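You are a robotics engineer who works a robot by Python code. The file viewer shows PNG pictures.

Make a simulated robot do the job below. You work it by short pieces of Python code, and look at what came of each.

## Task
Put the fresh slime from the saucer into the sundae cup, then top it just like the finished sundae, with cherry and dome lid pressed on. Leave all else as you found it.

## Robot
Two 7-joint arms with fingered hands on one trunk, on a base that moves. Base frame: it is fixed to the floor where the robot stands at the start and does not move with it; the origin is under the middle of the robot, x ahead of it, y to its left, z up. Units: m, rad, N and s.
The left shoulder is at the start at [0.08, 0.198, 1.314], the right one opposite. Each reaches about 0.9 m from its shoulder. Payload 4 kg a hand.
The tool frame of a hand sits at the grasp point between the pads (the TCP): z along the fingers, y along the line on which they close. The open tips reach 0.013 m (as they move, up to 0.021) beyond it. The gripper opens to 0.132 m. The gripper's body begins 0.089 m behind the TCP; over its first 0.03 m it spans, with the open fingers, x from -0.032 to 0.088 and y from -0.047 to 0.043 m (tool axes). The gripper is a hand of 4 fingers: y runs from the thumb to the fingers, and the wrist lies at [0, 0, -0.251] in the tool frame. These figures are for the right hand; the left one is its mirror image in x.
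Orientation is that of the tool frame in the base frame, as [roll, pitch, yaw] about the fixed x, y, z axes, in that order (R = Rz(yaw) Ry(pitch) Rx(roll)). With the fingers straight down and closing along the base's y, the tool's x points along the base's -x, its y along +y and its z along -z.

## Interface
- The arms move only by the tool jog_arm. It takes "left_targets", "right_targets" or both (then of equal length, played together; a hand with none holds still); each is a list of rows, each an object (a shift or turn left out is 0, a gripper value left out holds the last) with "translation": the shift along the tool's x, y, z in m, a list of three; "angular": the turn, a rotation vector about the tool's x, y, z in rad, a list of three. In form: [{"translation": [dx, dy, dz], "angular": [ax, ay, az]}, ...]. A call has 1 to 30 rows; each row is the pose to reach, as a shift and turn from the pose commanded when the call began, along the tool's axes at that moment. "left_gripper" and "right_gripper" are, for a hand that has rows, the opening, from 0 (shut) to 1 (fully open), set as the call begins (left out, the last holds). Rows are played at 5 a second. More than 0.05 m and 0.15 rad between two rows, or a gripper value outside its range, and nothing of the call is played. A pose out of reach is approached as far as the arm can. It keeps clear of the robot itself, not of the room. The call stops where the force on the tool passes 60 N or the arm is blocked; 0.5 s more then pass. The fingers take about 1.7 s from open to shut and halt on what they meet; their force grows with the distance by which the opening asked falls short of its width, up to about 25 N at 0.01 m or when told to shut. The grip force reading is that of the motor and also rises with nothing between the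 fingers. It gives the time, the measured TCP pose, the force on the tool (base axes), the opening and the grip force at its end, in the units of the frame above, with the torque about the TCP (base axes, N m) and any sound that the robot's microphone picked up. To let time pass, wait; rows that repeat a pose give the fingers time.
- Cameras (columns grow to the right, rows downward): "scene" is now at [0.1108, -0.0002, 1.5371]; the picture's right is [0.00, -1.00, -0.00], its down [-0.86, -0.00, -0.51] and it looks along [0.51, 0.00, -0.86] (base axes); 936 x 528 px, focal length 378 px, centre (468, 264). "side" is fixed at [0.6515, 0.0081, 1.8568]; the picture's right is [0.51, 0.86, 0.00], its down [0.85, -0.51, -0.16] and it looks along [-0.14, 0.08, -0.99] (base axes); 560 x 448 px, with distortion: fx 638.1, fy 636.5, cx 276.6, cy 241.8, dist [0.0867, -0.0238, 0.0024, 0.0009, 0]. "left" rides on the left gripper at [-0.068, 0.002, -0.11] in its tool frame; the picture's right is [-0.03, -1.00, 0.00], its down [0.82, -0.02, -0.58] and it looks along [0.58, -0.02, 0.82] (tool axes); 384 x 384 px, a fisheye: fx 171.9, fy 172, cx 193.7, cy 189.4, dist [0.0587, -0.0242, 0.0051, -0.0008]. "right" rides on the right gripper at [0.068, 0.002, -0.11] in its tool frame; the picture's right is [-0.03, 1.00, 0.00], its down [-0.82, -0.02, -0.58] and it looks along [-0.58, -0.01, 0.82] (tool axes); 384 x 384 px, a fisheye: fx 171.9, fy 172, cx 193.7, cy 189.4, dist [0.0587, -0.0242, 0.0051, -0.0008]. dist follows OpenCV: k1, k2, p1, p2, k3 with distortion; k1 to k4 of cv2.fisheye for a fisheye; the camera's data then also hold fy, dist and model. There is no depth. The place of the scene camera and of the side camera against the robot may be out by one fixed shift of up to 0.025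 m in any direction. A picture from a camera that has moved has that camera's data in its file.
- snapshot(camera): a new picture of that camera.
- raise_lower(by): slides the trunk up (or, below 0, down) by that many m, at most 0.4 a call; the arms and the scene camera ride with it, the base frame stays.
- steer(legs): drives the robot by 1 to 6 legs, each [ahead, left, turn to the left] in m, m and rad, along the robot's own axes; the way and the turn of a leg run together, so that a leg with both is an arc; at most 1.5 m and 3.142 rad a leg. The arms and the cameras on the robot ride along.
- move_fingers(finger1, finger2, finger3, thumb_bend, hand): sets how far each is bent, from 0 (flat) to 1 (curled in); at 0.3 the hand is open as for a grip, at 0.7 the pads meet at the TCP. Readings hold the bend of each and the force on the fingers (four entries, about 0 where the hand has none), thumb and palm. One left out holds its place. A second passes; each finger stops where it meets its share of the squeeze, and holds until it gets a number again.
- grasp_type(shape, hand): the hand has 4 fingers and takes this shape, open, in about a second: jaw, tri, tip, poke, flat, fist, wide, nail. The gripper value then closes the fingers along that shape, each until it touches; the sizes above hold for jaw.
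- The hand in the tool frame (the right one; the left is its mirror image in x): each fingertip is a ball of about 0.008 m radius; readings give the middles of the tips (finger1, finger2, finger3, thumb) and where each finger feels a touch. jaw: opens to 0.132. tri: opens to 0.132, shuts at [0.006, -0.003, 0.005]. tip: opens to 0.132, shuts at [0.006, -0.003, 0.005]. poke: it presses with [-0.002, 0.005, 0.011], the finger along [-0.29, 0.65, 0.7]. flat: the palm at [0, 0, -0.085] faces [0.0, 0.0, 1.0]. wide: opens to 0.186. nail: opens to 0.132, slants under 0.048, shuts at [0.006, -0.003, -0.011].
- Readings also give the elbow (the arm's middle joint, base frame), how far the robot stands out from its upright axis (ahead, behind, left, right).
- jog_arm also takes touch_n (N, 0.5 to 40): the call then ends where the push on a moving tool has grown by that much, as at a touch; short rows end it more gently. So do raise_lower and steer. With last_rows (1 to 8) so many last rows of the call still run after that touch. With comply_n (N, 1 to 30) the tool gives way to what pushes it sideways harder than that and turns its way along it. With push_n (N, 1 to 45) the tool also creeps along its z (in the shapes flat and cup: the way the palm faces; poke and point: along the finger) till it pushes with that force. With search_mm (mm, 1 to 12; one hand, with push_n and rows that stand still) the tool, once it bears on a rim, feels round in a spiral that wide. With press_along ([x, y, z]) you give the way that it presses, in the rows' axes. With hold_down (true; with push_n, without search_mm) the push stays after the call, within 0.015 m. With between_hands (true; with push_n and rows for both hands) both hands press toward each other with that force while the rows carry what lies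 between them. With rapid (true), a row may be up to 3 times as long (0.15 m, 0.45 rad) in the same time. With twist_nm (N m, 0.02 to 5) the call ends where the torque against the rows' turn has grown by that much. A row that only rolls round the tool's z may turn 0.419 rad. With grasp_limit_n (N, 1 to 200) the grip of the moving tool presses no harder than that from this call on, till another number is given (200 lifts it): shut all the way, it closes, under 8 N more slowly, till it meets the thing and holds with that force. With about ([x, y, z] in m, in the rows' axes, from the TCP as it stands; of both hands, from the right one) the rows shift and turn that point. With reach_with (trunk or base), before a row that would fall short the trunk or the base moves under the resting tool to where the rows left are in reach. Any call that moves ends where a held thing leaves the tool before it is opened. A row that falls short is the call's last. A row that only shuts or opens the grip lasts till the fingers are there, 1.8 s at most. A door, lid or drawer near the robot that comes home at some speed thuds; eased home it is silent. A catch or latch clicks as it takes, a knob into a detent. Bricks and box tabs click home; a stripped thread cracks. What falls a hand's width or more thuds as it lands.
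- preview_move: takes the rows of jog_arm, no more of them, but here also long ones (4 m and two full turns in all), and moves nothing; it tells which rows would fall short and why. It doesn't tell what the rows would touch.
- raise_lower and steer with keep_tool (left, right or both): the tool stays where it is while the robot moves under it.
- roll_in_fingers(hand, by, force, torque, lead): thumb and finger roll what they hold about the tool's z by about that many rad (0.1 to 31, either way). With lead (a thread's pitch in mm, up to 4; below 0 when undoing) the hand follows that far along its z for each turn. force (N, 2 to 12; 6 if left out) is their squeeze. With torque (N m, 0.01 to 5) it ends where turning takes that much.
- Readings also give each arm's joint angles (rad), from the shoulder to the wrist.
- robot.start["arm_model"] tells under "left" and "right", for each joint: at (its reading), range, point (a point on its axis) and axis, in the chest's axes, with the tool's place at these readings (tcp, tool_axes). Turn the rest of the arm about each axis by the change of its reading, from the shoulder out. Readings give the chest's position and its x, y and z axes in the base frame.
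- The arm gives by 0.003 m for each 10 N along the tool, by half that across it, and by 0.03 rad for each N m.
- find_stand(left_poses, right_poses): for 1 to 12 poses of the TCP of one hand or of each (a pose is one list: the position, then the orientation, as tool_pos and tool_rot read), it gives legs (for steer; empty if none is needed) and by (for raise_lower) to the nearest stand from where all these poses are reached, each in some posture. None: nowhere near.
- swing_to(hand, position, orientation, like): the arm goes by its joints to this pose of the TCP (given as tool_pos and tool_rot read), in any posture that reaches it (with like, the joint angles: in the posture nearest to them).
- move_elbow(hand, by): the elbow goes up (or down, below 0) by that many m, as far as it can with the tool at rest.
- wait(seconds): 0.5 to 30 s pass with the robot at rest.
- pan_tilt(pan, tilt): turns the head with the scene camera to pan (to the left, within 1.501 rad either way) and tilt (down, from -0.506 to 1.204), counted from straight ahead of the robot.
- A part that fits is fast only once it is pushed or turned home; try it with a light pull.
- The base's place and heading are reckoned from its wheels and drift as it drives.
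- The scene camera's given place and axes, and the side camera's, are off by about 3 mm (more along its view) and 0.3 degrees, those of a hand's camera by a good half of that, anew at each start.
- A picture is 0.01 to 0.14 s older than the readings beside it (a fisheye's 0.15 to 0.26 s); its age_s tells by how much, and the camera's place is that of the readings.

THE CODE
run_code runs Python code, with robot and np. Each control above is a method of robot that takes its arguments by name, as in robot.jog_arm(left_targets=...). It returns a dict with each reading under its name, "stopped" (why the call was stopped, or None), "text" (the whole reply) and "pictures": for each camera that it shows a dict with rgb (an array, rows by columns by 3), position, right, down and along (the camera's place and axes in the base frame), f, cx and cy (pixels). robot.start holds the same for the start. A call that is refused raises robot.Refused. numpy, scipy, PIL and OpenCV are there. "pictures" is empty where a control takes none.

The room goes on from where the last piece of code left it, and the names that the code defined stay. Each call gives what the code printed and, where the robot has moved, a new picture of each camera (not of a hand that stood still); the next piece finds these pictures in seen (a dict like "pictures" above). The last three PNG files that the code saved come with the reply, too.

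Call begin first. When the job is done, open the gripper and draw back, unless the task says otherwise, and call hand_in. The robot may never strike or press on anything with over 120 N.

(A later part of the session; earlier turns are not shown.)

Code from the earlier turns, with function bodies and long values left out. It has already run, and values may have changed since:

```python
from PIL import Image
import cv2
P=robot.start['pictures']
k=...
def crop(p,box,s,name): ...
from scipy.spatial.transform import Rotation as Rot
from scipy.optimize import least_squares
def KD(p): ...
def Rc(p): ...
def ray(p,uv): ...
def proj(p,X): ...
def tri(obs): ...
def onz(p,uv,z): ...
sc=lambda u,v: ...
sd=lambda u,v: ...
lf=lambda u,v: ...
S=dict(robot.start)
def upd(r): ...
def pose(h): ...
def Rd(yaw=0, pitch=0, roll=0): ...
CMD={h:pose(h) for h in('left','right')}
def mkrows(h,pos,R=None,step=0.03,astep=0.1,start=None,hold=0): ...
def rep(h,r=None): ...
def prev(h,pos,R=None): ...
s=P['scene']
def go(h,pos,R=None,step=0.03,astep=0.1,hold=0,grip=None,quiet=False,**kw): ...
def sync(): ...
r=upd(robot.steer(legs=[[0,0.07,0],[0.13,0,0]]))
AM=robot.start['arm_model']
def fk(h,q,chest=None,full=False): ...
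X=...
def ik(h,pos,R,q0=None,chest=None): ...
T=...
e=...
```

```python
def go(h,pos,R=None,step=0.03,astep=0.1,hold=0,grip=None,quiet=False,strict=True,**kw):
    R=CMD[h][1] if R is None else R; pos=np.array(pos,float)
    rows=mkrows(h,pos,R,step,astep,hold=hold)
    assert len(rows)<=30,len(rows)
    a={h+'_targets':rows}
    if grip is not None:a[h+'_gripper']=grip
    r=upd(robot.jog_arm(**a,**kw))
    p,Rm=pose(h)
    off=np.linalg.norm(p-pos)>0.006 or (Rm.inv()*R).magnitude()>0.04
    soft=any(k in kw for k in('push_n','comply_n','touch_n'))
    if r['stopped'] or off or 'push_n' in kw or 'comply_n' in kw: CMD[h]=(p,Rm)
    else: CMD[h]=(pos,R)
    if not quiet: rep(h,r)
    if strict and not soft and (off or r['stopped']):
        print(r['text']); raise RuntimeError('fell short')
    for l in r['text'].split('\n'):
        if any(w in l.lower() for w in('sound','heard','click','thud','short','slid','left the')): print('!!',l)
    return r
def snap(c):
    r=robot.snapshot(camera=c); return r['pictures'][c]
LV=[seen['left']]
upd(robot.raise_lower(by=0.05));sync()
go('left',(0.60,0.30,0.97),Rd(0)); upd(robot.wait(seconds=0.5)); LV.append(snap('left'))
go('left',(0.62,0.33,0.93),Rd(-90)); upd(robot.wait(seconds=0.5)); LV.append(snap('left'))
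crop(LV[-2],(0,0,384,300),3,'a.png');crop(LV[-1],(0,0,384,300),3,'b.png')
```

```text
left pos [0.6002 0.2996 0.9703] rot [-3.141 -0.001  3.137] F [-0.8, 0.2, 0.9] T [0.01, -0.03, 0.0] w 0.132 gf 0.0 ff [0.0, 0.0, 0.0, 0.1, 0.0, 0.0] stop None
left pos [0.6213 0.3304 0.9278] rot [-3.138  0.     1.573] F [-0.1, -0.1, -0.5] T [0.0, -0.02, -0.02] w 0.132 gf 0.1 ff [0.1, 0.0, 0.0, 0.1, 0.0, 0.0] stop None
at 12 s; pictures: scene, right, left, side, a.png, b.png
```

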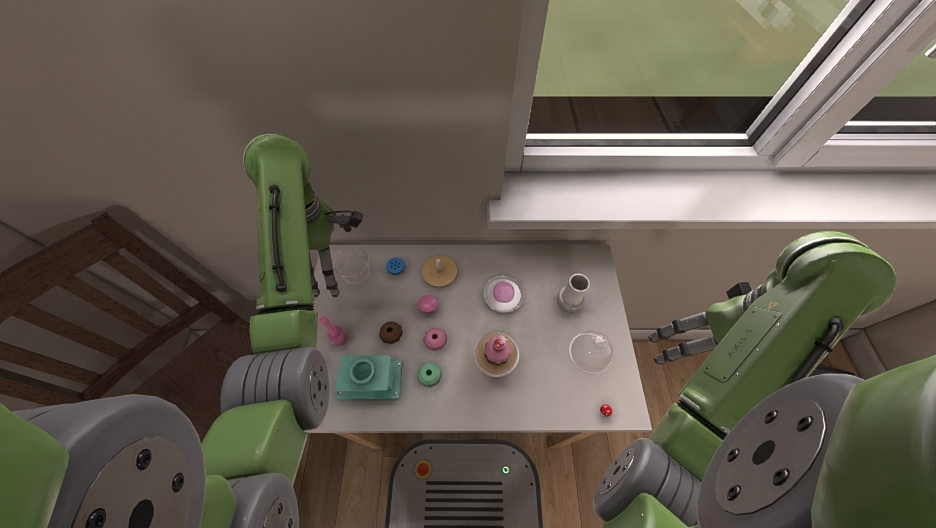

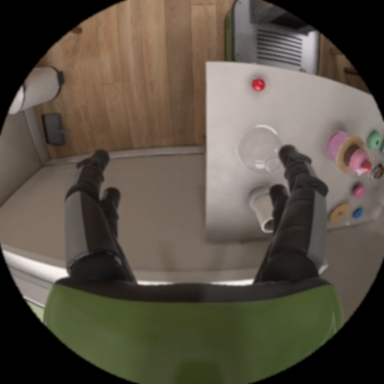

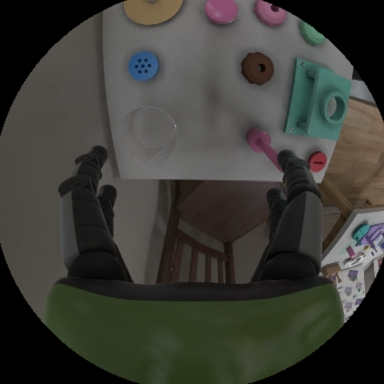

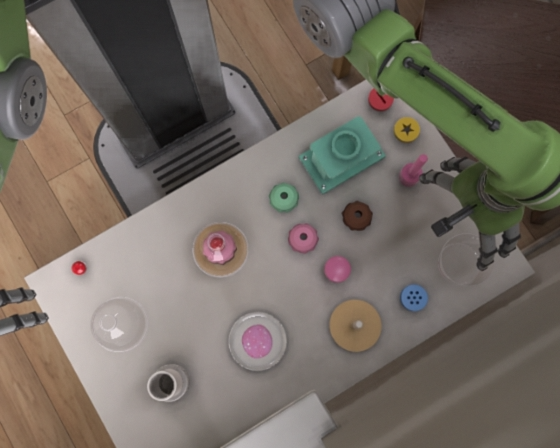

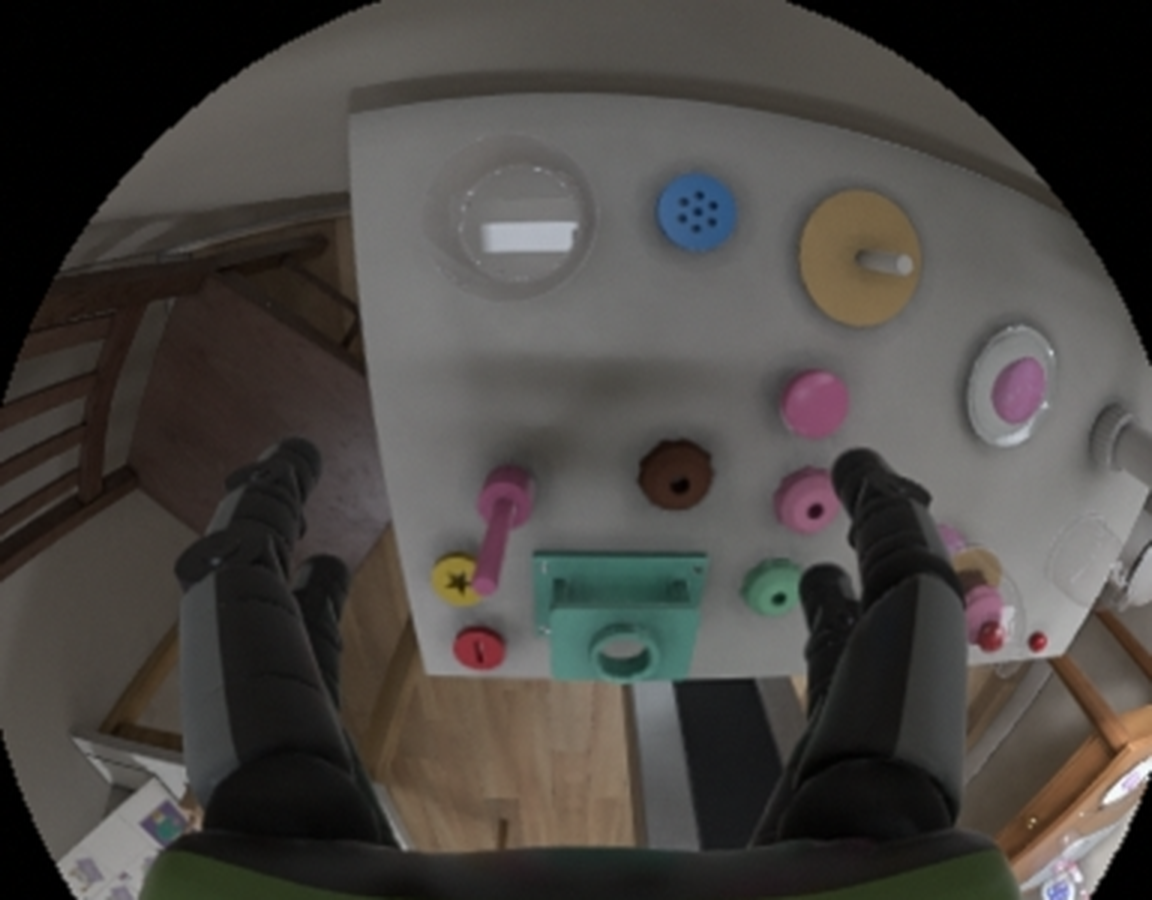

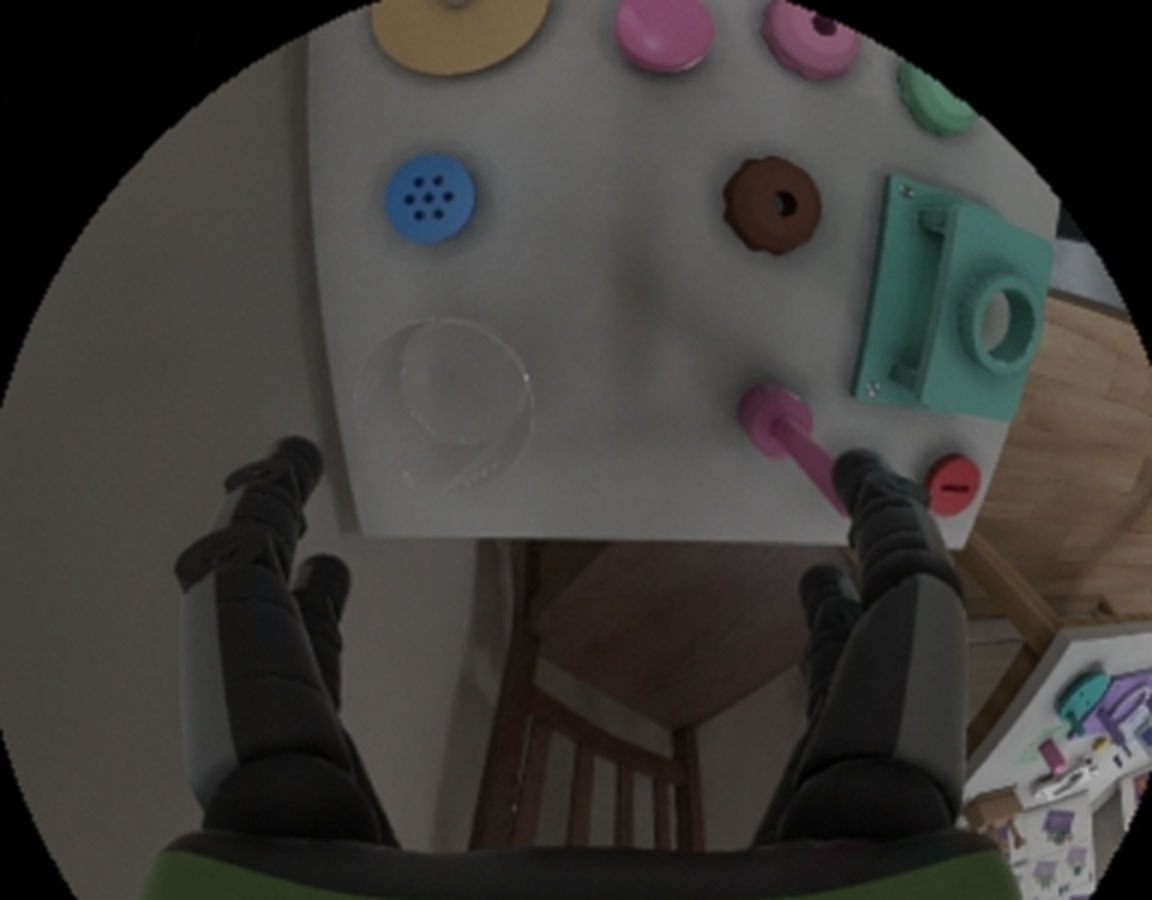

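```python
def look(pos,R,h='left',**kw):
    go(h,pos,R,**kw); upd(robot.wait(seconds=0.5)); LV.append(snap(h)); return len(LV)-1
i=look((0.66,0.36,0.92),Rd(-180))
j=look((0.64,0.14,0.90),Rd(-180))
k=look((0.56,0.06,0.95),Rd(-180))
print(i,j,k)
for n,a in zip('abc',(i,j,k)): crop(LV[a],(40,0,344,240),4,n+'.png')
```

```text
left pos [0.6622 0.3599 0.9194] rot [-3.14   0.002  0.002] F [-0.1, -0.6, -0.4] T [0.01, -0.04, -0.02] w 0.132 gf 0.1 ff [0.0, 0.1, 0.1, 0.0, 0.0, 0.0] stop None
left pos [0.6579 0.3128 0.9159] rot [-3.138  0.001  0.002] F [0.5, -0.1, 0.1] T [-0.01, 0.0, 0.03] w 0.132 gf 0.0 ff [0.0, 0.0, 0.0, 0.0, 0.1, 0.0] stop stopped in row 4 (right hand): the arm was blocked (arm near the robot's body); the commanded pose is now the measured one
clock: 17.2
left_tool_pos: [0.6579, 0.3128, 0.9159]
left_tool_rot: [-3.138, 0.001, 0.002]
left_wrist_force: [0.5, -0.1, 0.1]
left_ft_torque: [-0.01, 0.0, 0.03]
left_gripper_width: 0.132
left_grip_force: 0.0
left_shape: jaw
left_bend: [0.3, 0.3, 0.3, 0.3]
left_finger forces: [0.0, 0.0, 0.0, 0.0, 0.1, 0.0]
left_fingertips: [[-0.0183, 0.0737, 0.0051], [0.0179, 0.0746, 0.0052], [0.0183, -0.0741, 0.0048], [-0.0182, -0.0743, 0.0053]]
left_joint angles: [0.101, 0.094, 0.614, 1.236, 1.002, -2.531, -0.661]
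left_elbow: [0.3585, 0.2827, 1.0912]
right_tool_pos: [0.4282, -0.3278, 0.9629]
right_tool_rot: [-3.141, -0.002, 3.137]
right_wrist_force: [-0.8, 0.1, -0.4]
right_ft_torque: [-0.02, -0.04, 0.01]
right_gripper_width: 0.1318
right_grip_force: 0.0
right_shape: jaw
right_bend: [0.3, 0.3, 0.3, 0.3]
right_finger forces: [0.1, 0.0, 0.0, 0.0, 0.1, 0.0]
right_fingertips: [[0.0185, 0.0741, 0.0047], [-0.0171, 0.0735, 0.0045], [-0.0183, -0.0736, 0.0053], [0.0175, -0.0743, 0.0045]]
right_joint angles: [0.737, -0.707, 1.251, 1.499, 1.906, 2.798, -0.401]
right_elbow: [0.2159, -0.1321, 1.1087]
left joints allow a turn about the tool's z of: [2.443, -4.014]
trunk travel left (down, up): [-0.771, 0.069]
robot x, y, heading: [0.1295, 0.0669, -0.003]
stands out: [0.59, 0.275, 0.328, 0.479]
chest position: [0.1307, 0.0688, 1.3618]
chest axes: [[1.0, -0.0028, -0.0018], [0.0028, 1.0, -0.0006], [0.0018, 0.0006, 1.0]]
head pan, tilt: [0.003, 1.04]
stops so far: 1
stopped in row 4 (right hand): the arm was blocked (arm near the robot's body); the commanded pose is now the measured one
Traceback (most recent call last):
  File "code8", line 5, in <module>
    j=look((0.64,0.14,0.90),Rd(-180))
  File "code8", line 3, in look
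    go(h,pos,R,**kw); upd(robot.wait(seconds=0.5)); LV.append(snap(h)); return len(LV)-1
    ~~^^^^^^^^^^^^^^
  File "code7", line 16, in go
    print(r['text']); raise RuntimeError('fell short')
                      ^^^^^^^^^^^^^^^^^^^^^^^^^^^^^^^^
RuntimeError: fell short
at 17 s; pictures: scene, left, side
```

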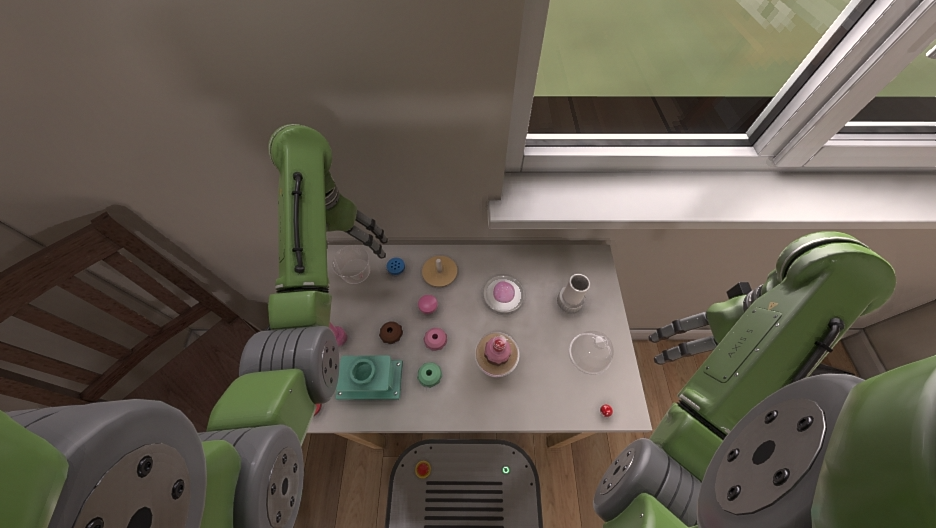

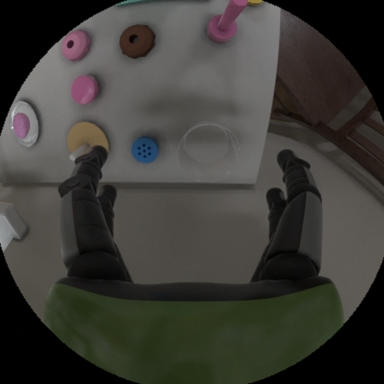

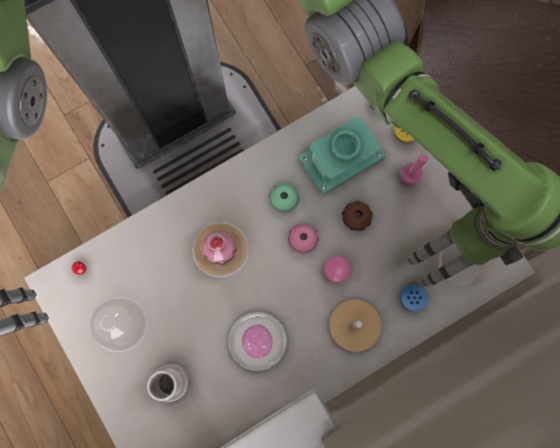

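```python
sync()
prev('right',(0.53,-0.42,0.96))
r=go('right',(0.53,-0.42,0.96));print(r['right_joint angles'],r['right_elbow'])
j=look((0.64,0.14,0.90),Rd(-180))
k=look((0.56,0.06,0.95),Rd(-180))
print(i,j,k)
for n,a in zip('abc',(i,j,k)): crop(LV[a],(40,0,344,240),4,n+'.png')
```

```text
every row is in reach
right fingertips at the last pose, as now bent (base frame): [[0.511, -0.347, 0.957], [0.547, -0.347, 0.956], [0.547, -0.495, 0.957], [0.511, -0.495, 0.957]]
right pos [ 0.5279 -0.4181  0.9595] rot [ 3.141 -0.002  3.137] F [0.1, 0.6, -0.6] T [-0.01, -0.01, 0.0] w 0.1318 gf 0.2 ff [0.0, 0.0, 0.0, 0.1, 0.0, 0.1] stop None
[0.735, -0.133, 1.08, 1.018, 2.096, 2.578, -0.209] [0.3086, -0.2204, 1.1292]
left pos [0.6409 0.1383 0.9001] rot [-3.133  0.001  0.002] F [0.1, -0.3, 0.1] T [-0.01, -0.01, -0.04] w 0.132 gf 0.0 ff [0.0, 0.0, 0.0, 0.0, 0.1, 0.1] stop None
left pos [0.5618 0.0596 0.9498] rot [-3.133  0.     0.002] F [0.1, -0.7, -0.2] T [0.01, 0.03, -0.01] w 0.132 gf 0.0 ff [0.1, 0.0, 0.1, 0.0, 0.0, 0.0] stop None
3 4 5
at 23 s; pictures: scene, right, left, side, a.png, b.png, c.png
```

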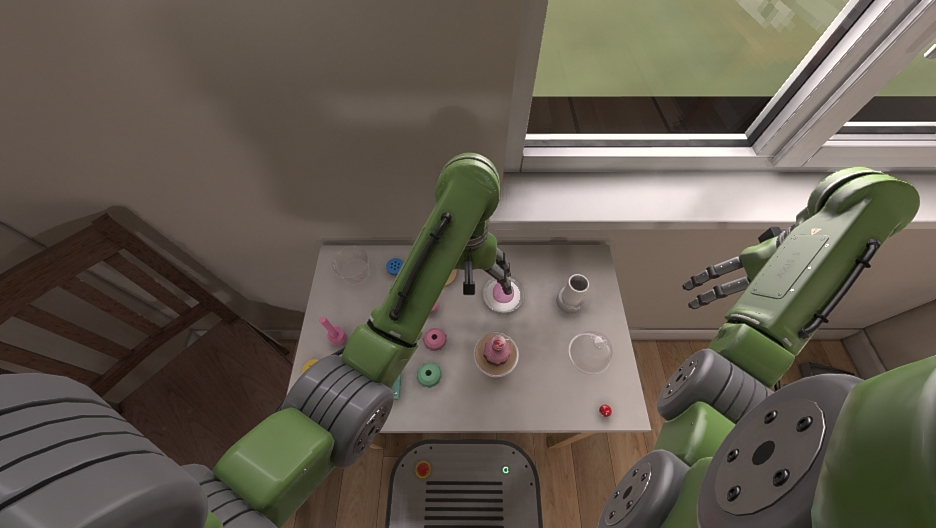

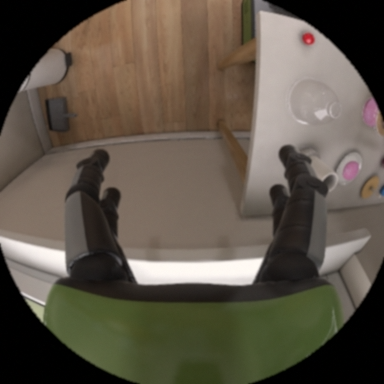

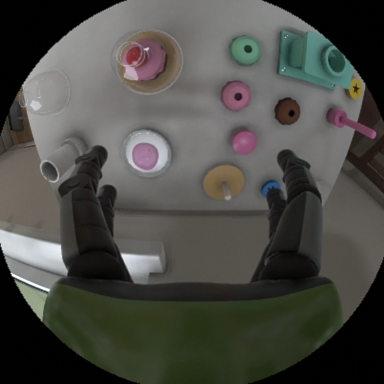

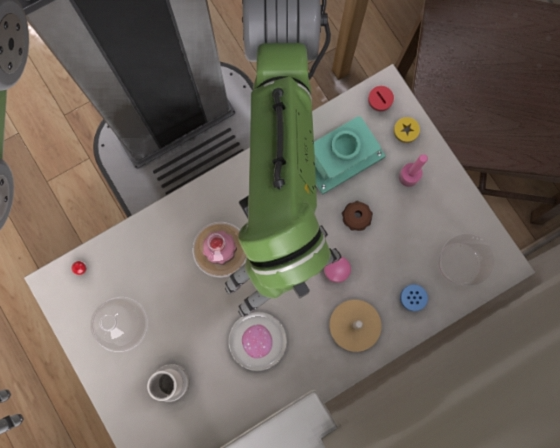

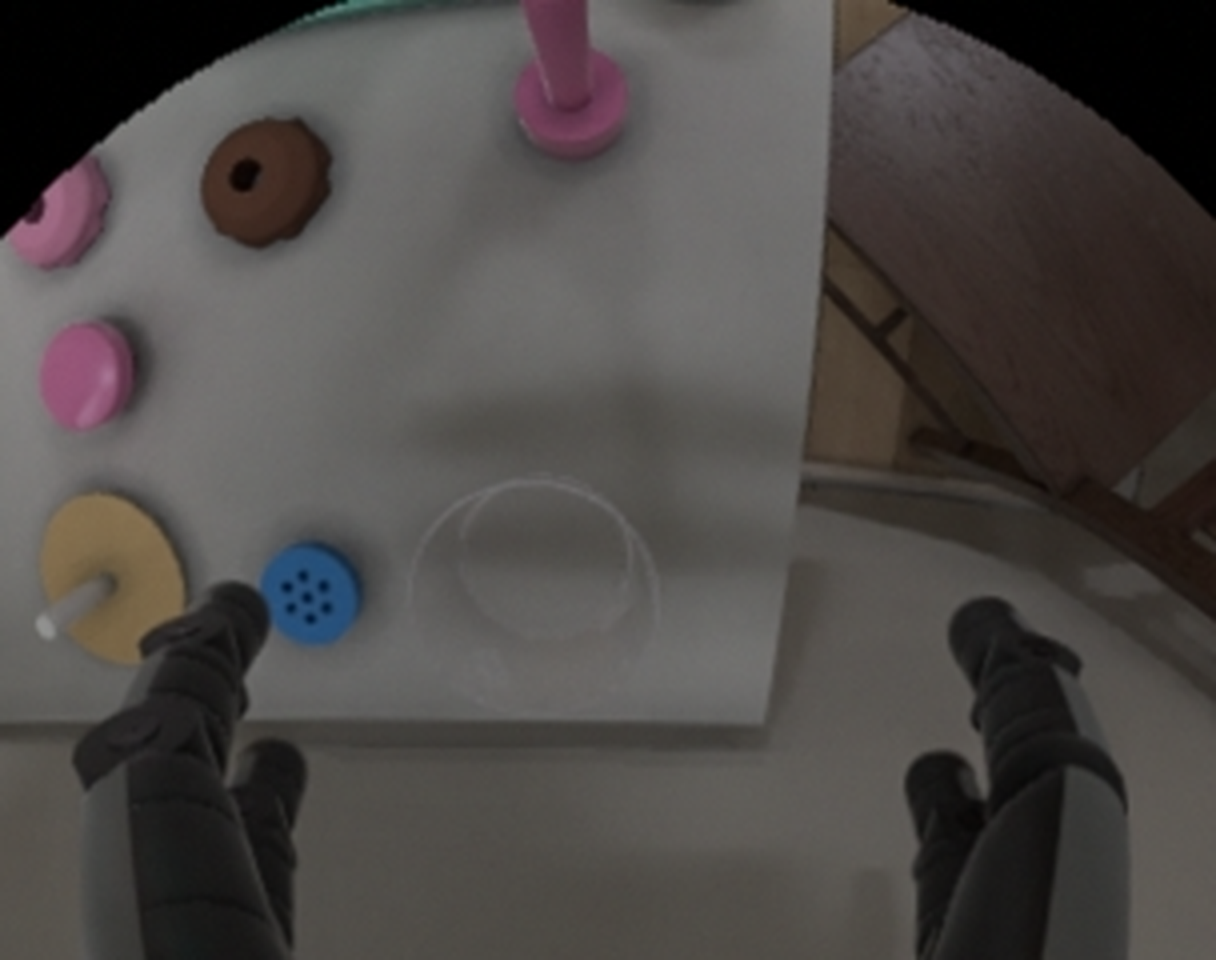

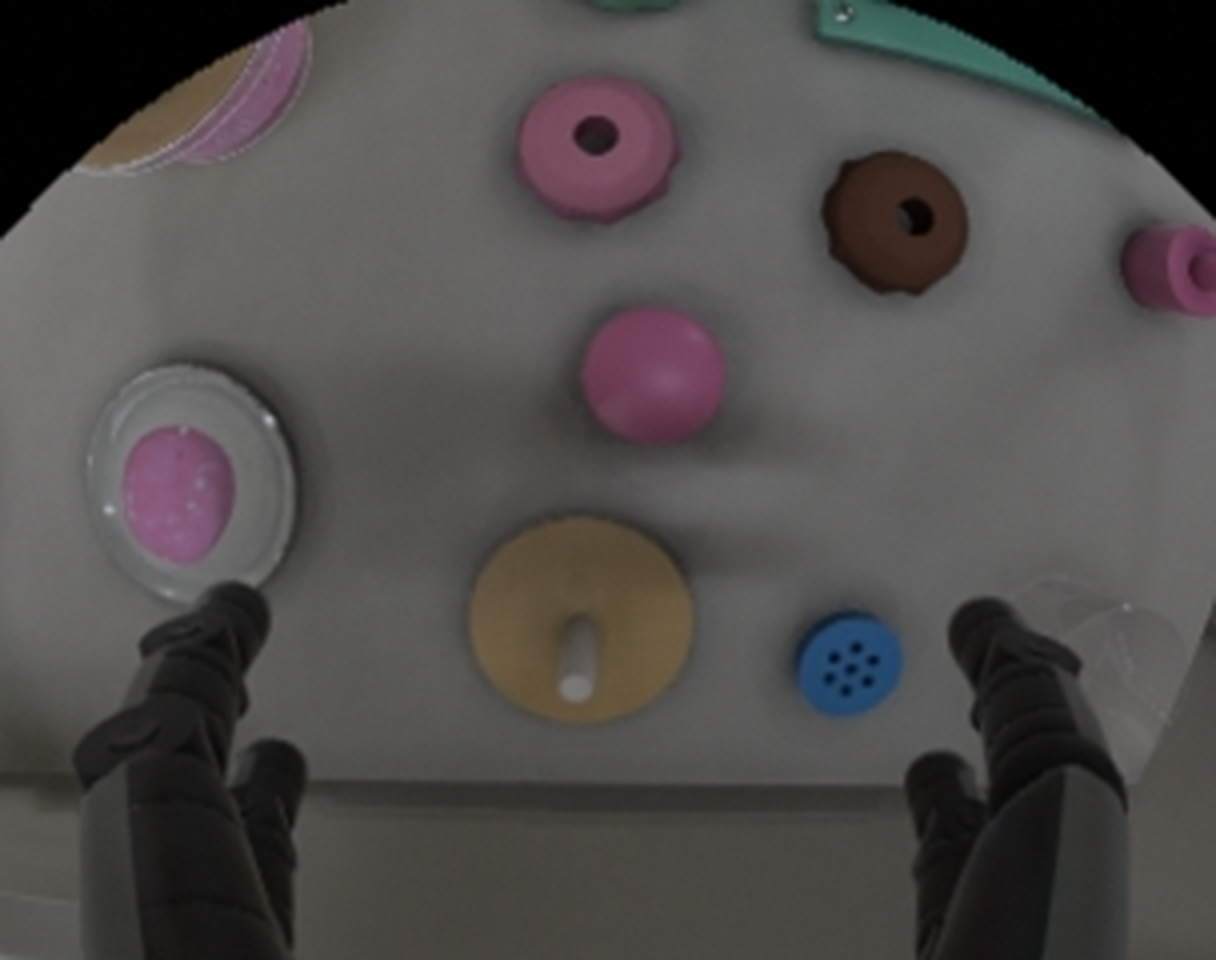

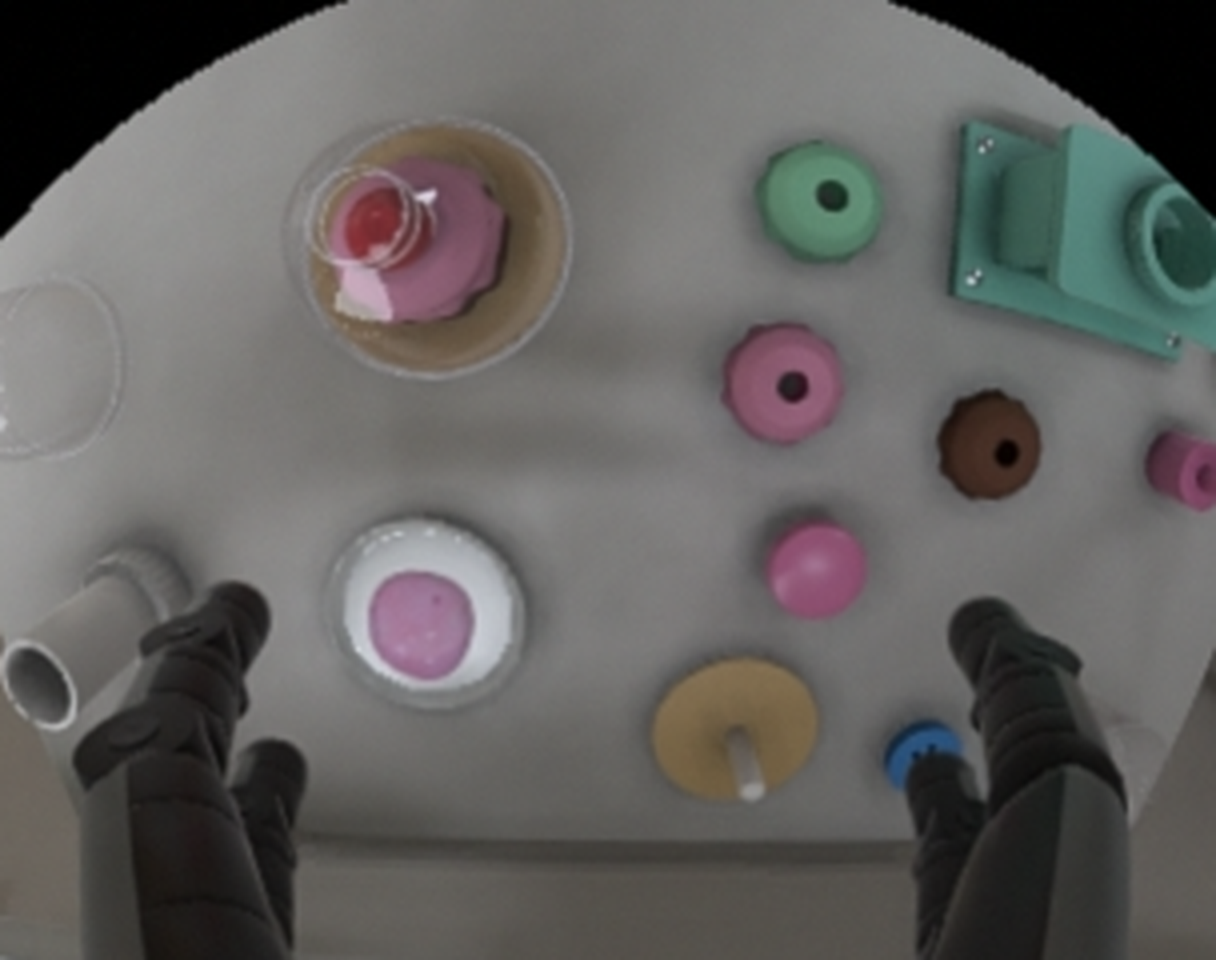

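```python
def px(i,u,v):
    if i in(1,2): return (u+.5)/3-.5,(v+.5)/3-.5
    return 40+(u+.5)/4-.5,(v+.5)/4-.5
OBS=dict(blue={1:(698,211),2:(429,197),3:(308,598),4:(851,669)},post={1:(903,264),3:(46,626),4:(576,688),5:(752,791)},
brown={1:(680,484),2:(785,203),3:(245,175),4:(915,216),5:(1007,453)},pink={1:(816,510),2:(826,24),4:(596,135),5:(792,385)},
sA={1:(697,569),2:(907,190),4:(845,13),5:(974,278)},sB={1:(545,569),2:(873,388),5:(1173,341)},cor={1:(350,114),2:(362,535),3:(765,723)},green={1:(779,597),5:(831,196)})
OBS={n:{i:px(i,*uv) for i,uv in o.items()} for n,o in OBS.items()}
def corr(p,c):
    q=dict(p);R=Rc(p);q['position']=np.array(p['position'])+R@c[:3];M=R@Rot.from_rotvec(c[3:6]).as_matrix()
    q['right'],q['down'],q['along']=M.T
    if len(c)>6: q['cx']=p['cx']+c[6];q['cy']=p['cy']+c[7]
    return q
def bundle():
    names=list(OBS);X0=[tri([(LV[i],uv) for i,uv in OBS[n].items()])[0] for n in names]
    def f(x):
        c=x[:6];res=[c[:3]/0.002*0.5,c[3:]/0.004*0.5];cs={}
        for k,n in enumerate(names):
            for i,uv in OBS[n].items():
                if i not in cs: cs[i]=corr(LV[i],c)
                res.append(proj(cs[i],x[6+3*k:9+3*k])[0]-uv)
        return np.concatenate(res)
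    x0=np.r_[np.zeros(6),np.ravel(X0)];s=least_squares(f,x0,loss='soft_l1',f_scale=0.7)
    print('rms before',f(x0)[6:].std(),'after',s.fun[6:].std(),'c',s.x[:6])
    for k,n in enumerate(names): print(n,X0[k],s.x[6+3*k:9+3*k])
    return s.x[:6],{n:s.x[6+3*k:9+3*k] for k,n in enumerate(names)}
CL,PT=bundle()
go('left',(0.56,0.13,0.95),Rd(-270))
k=look((0.50,0.11,0.88),Rd(-270))
crop(LV[k],(100,40,300,240),6,'a.png')
```

```text
rms before 0.7243368882793739 after 0.2535663452652894 c [0.0012 0.0013 0.0009 0.0018 0.0053 0.0003]
blue [0.6927 0.2359 0.7733] [0.6918 0.237  0.7753]
post [0.6812 0.1282 0.8136] [0.6813 0.1302 0.8153]
brown [0.5243 0.2312 0.7778] [0.5249 0.2321 0.7806]
pink [0.5091 0.1304 0.7757] [0.5103 0.1321 0.781 ]
sA [0.451  0.2078 0.7666] [0.4532 0.208  0.7722]
sB [0.4507 0.3223 0.7676] [0.4523 0.3203 0.773 ]
cor [0.76   0.4347 0.7598] [0.759  0.4357 0.7588]
green [0.4302 0.1406 0.7739] [0.433  0.1407 0.78  ]
left pos [0.5599 0.13   0.9493] rot [ 3.141 -0.001 -1.573] F [0.4, 0.4, -0.3] T [-0.03, -0.01, -0.01] w 0.132 gf 0.0 ff [0.0, 0.0, 0.0, 0.0, 0.0, 0.0] stop None
left pos [0.4974 0.1102 0.8805] rot [ 3.141  0.001 -1.571] F [0.2, -0.1, 0.4] T [0.0, 0.02, 0.0] w 0.132 gf 0.1 ff [0.0, 0.0, 0.0, 0.0, 0.0, 0.1] stop None
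at 29 s; pictures: scene, left, side, a.png
```

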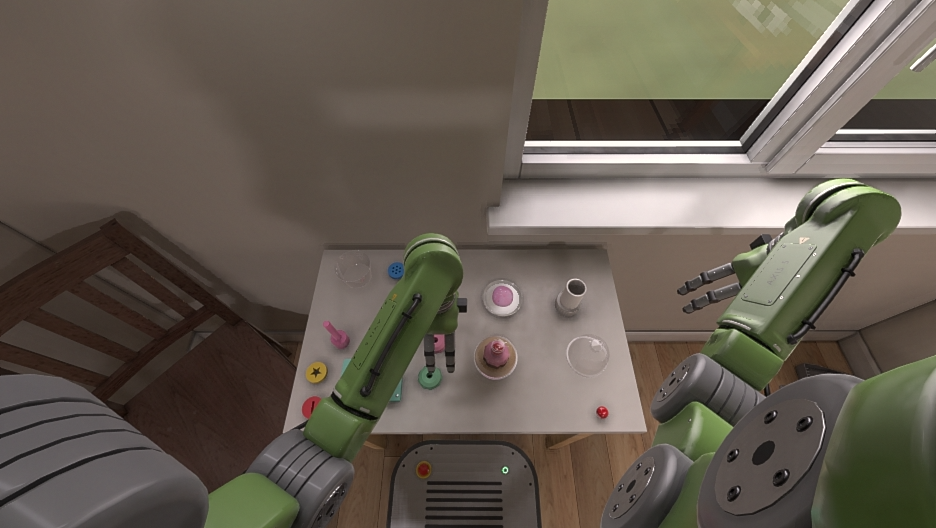

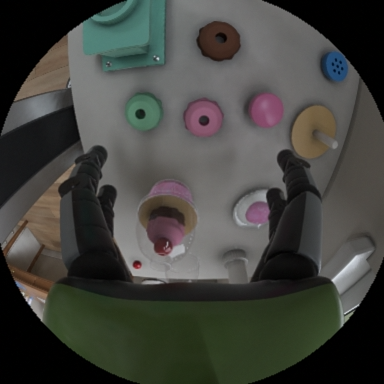

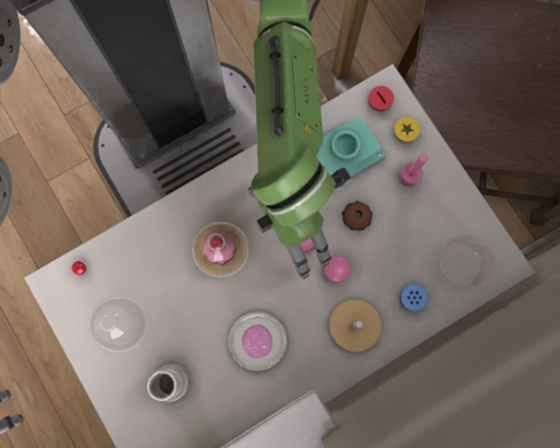

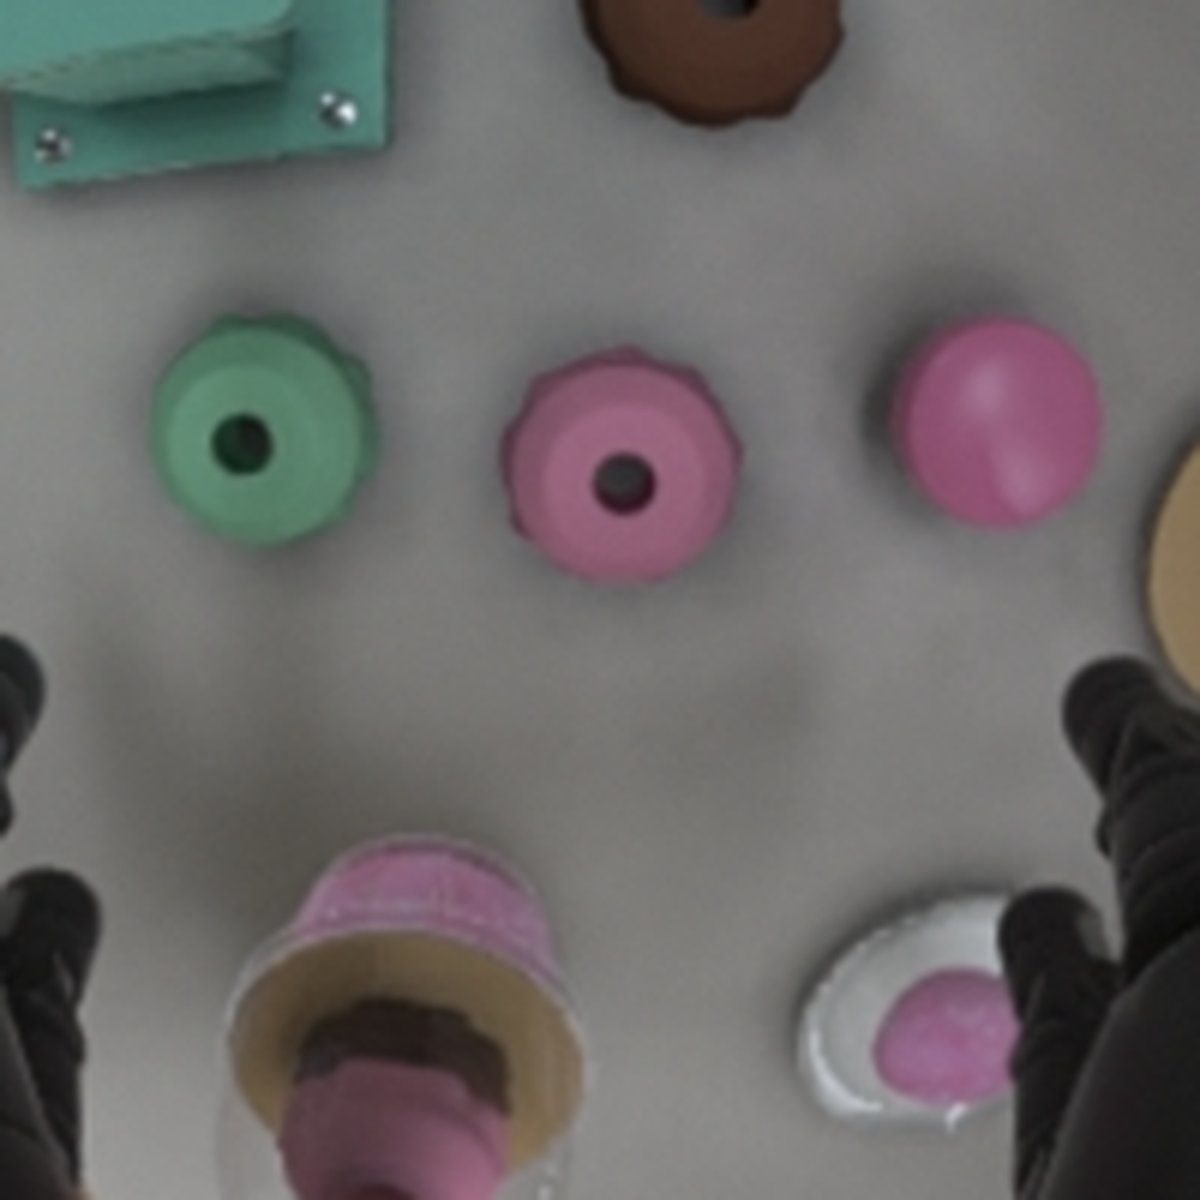

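```python
k1=k
k=look((0.49,0.11,0.815),Rd(-270))
def rect(p,target,fov=0.6,n=800,up=(0,0,1),c=None):
    q=corr(p,c) if c is not None else p
    a=np.array(target)-q['position'];a/=np.linalg.norm(a);r=np.cross(a,up);r/=np.linalg.norm(r);d=np.cross(a,r)
    f=n/2/np.tan(fov/2);g=(np.arange(n)-(n-1)/2)/f;U,W=np.meshgrid(g,g)
    X=q['position']+a+U.reshape(-1,1)*r+W.reshape(-1,1)*d
    m=proj(q,X).astype(np.float32).reshape(n,n,2)
    im=cv2.remap(p['rgb'],m[...,0],m[...,1],cv2.INTER_CUBIC)
    return dict(rgb=im,position=q['position'],right=r,down=d,along=a,f=f,cx=(n-1)/2,cy=(n-1)/2)
def sv(p,name,gain=1.0,off=0): Image.fromarray(np.clip((p['rgb'].astype(float)-off)*gain,0,255).astype(np.uint8)).save(name)
RA=rect(LV[k],(0.465,0.0,0.83),0.9,c=CL);sv(RA,'a.png',1.4)
RB=rect(LV[k1],(0.465,0.0,0.83),0.7,c=CL);sv(RB,'b.png',1.4)
```

```text
left pos [0.4868 0.1093 0.8144] rot [ 3.139  0.001 -1.571] F [0.7, 0.2, 0.7] T [0.01, 0.0, -0.01] w 0.132 gf 0.0 ff [0.0, 0.0, 0.0, 0.0, 0.0, 0.0] stop None
at 30 s; pictures: scene, left, side, a.png, b.png
```

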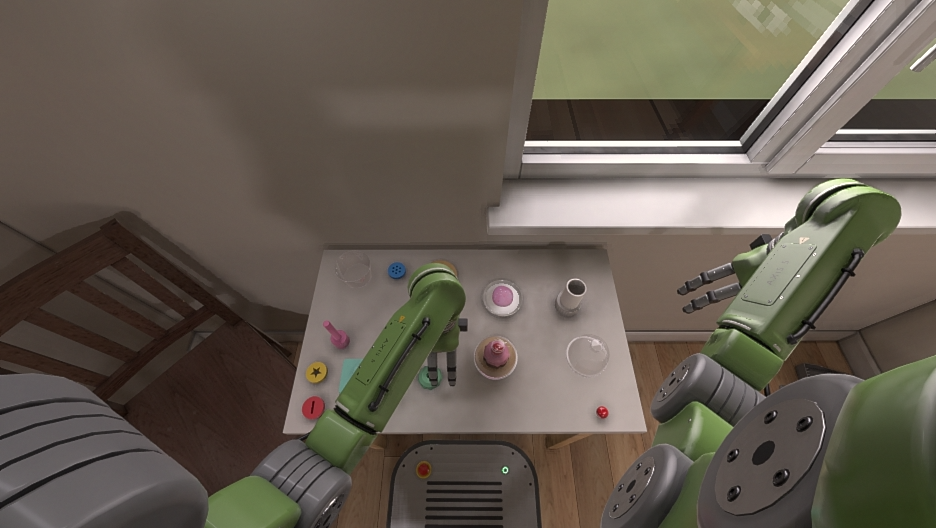

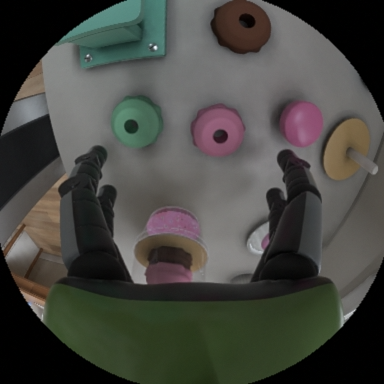

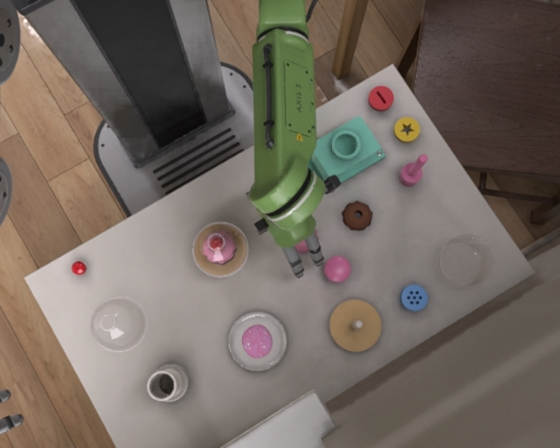

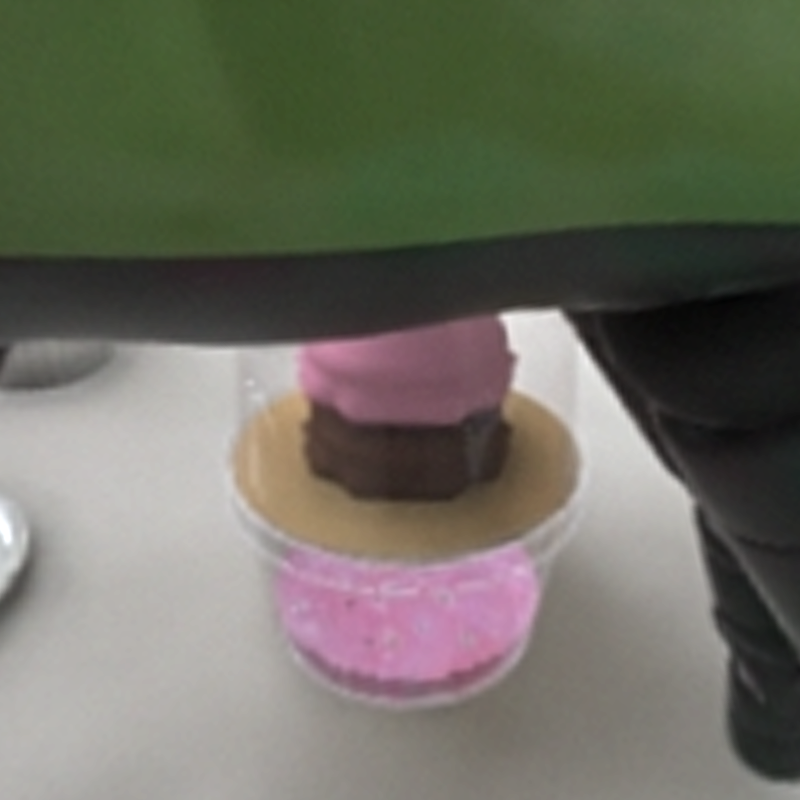

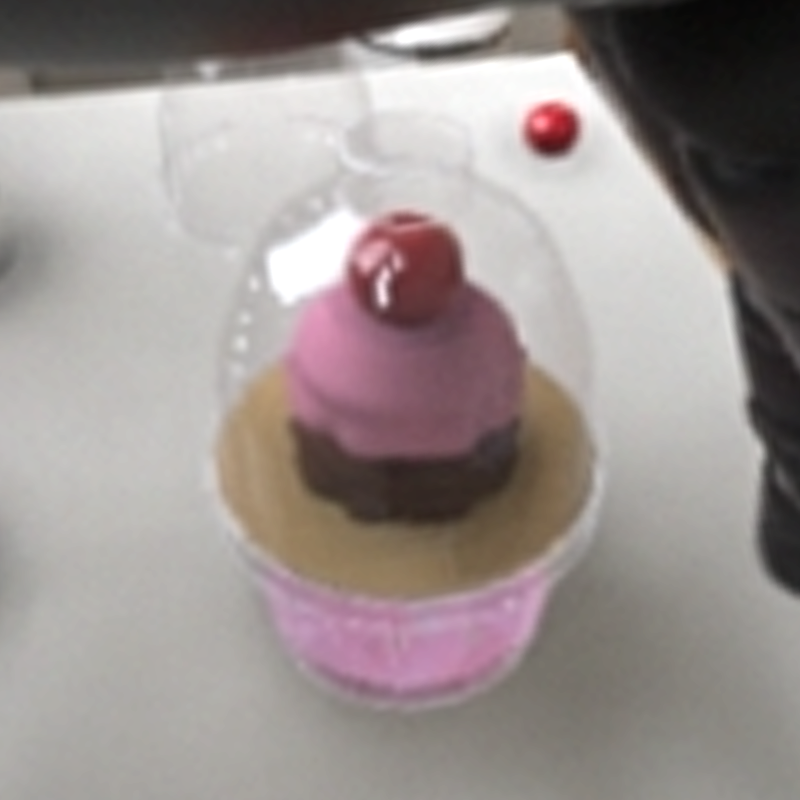

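```python
from PIL import ImageDraw
def ortho(p,cx,cy,z,half=0.06,n=600,c=None):
    q=corr(p,c) if c is not None else p
    g=(np.arange(n)-(n-1)/2)/n*2*half;U,W=np.meshgrid(g,g)
    X=np.c_[cx-W.ravel(),cy-U.ravel(),np.full(n*n,z)]
    m=proj(q,X).astype(np.float32).reshape(n,n,2)
    return cv2.remap(p['rgb'],m[...,0],m[...,1],cv2.INTER_CUBIC)
def stretch(im,lo=1,hi=99):
    a,b=np.percentile(im,[lo,hi]);return np.clip((im.astype(float)-a)/(b-a)*255,0,255).astype(np.uint8)
def tile(ims,name,cols=3):
    h,w=ims[0].shape[:2];rows=(len(ims)+cols-1)//cols;O=np.zeros((rows*h,cols*w,3),np.uint8)
    for i,im in enumerate(ims):O[i//cols*h:(i//cols+1)*h,i%cols*w:(i%cols+1)*w]=im
    Image.fromarray(O).save(name)
def circ(c,r,n=72):
    t=np.linspace(0,2*np.pi,n);return np.c_[c[0]+r*np.cos(t),c[1]+r*np.sin(t),np.full(n,c[2])]
def draw(p,circles,im=None,dots=True):
    im=Image.fromarray(p['rgb'] if im is None else im);d=ImageDraw.Draw(im)
    cols=['red','cyan','yellow','lime','blue','orange']
    for i,(c,r) in enumerate(circles):
        for u,v in proj(p,circ(c,r,49)): d.ellipse((u-1,v-1,u+1,v+1),fill=cols[i%6])
    return np.array(im)
CV=[rect(LV[i],(0.688,0.352,0.785),0.55,600,up=(1,0,0),c=CL) for i in(1,2,3)]
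tile([stretch(v['rgb'],3,97) for v in CV],'a.png')
def fitcirc(obs,x0):
    def f(x):
        res=[]
        for p,pts in obs:
            for uv in pts:
                X=onz(p,uv,x[2]);res.append((np.hypot(*(X[:2]-x[:2]))-x[3])*1000)
        return res
    s=least_squares(f,x0);return s.x,np.std(s.fun)
# wafer edge, by colour
def edgepts(p,mask):
    cs,_=cv2.findContours(mask.astype(np.uint8),cv2.RETR_EXTERNAL,cv2.CHAIN_APPROX_NONE);return max(cs,key=cv2.contourArea)[::12,0].astype(float)
obs=[];ims=[]
for i in(1,4,5,6):
    v=rect(LV[i],(0.681,0.13,0.765),0.5,400,up=(1,0,0),c=CL);g=cv2.GaussianBlur(v['rgb'].astype(float),(0,0),2)
    m=(g[...,0]-g[...,2]);m=(m>0.5*np.percentile(m[150:250,150:250],70))&(g[...,1]>g[...,2])
    e=edgepts(v,m);obs.append((v,e))
def fitc(obs,x0):
    def f(x):
        return np.array([(np.hypot(*(onz(p,uv,x[2])[:2]-x[:2]))-x[3])*1000 for p,pts in obs for uv in pts])
    s=least_squares(f,x0,loss='cauchy',f_scale=0.5);return s.x,np.median(abs(s.fun))
w,e=fitc(obs,[0.681,0.13,0.763,0.04]);print('wafer',w,e)
tile([draw(v,[(w[:3],w[3]),(PT['post'],0.005)]) for v,_ in obs],'b.png',4)
```

```text
wafer [0.6813 0.1297 0.7683 0.0431] 0.36521014554034836
at 30 s; pictures: a.png, b.png
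```

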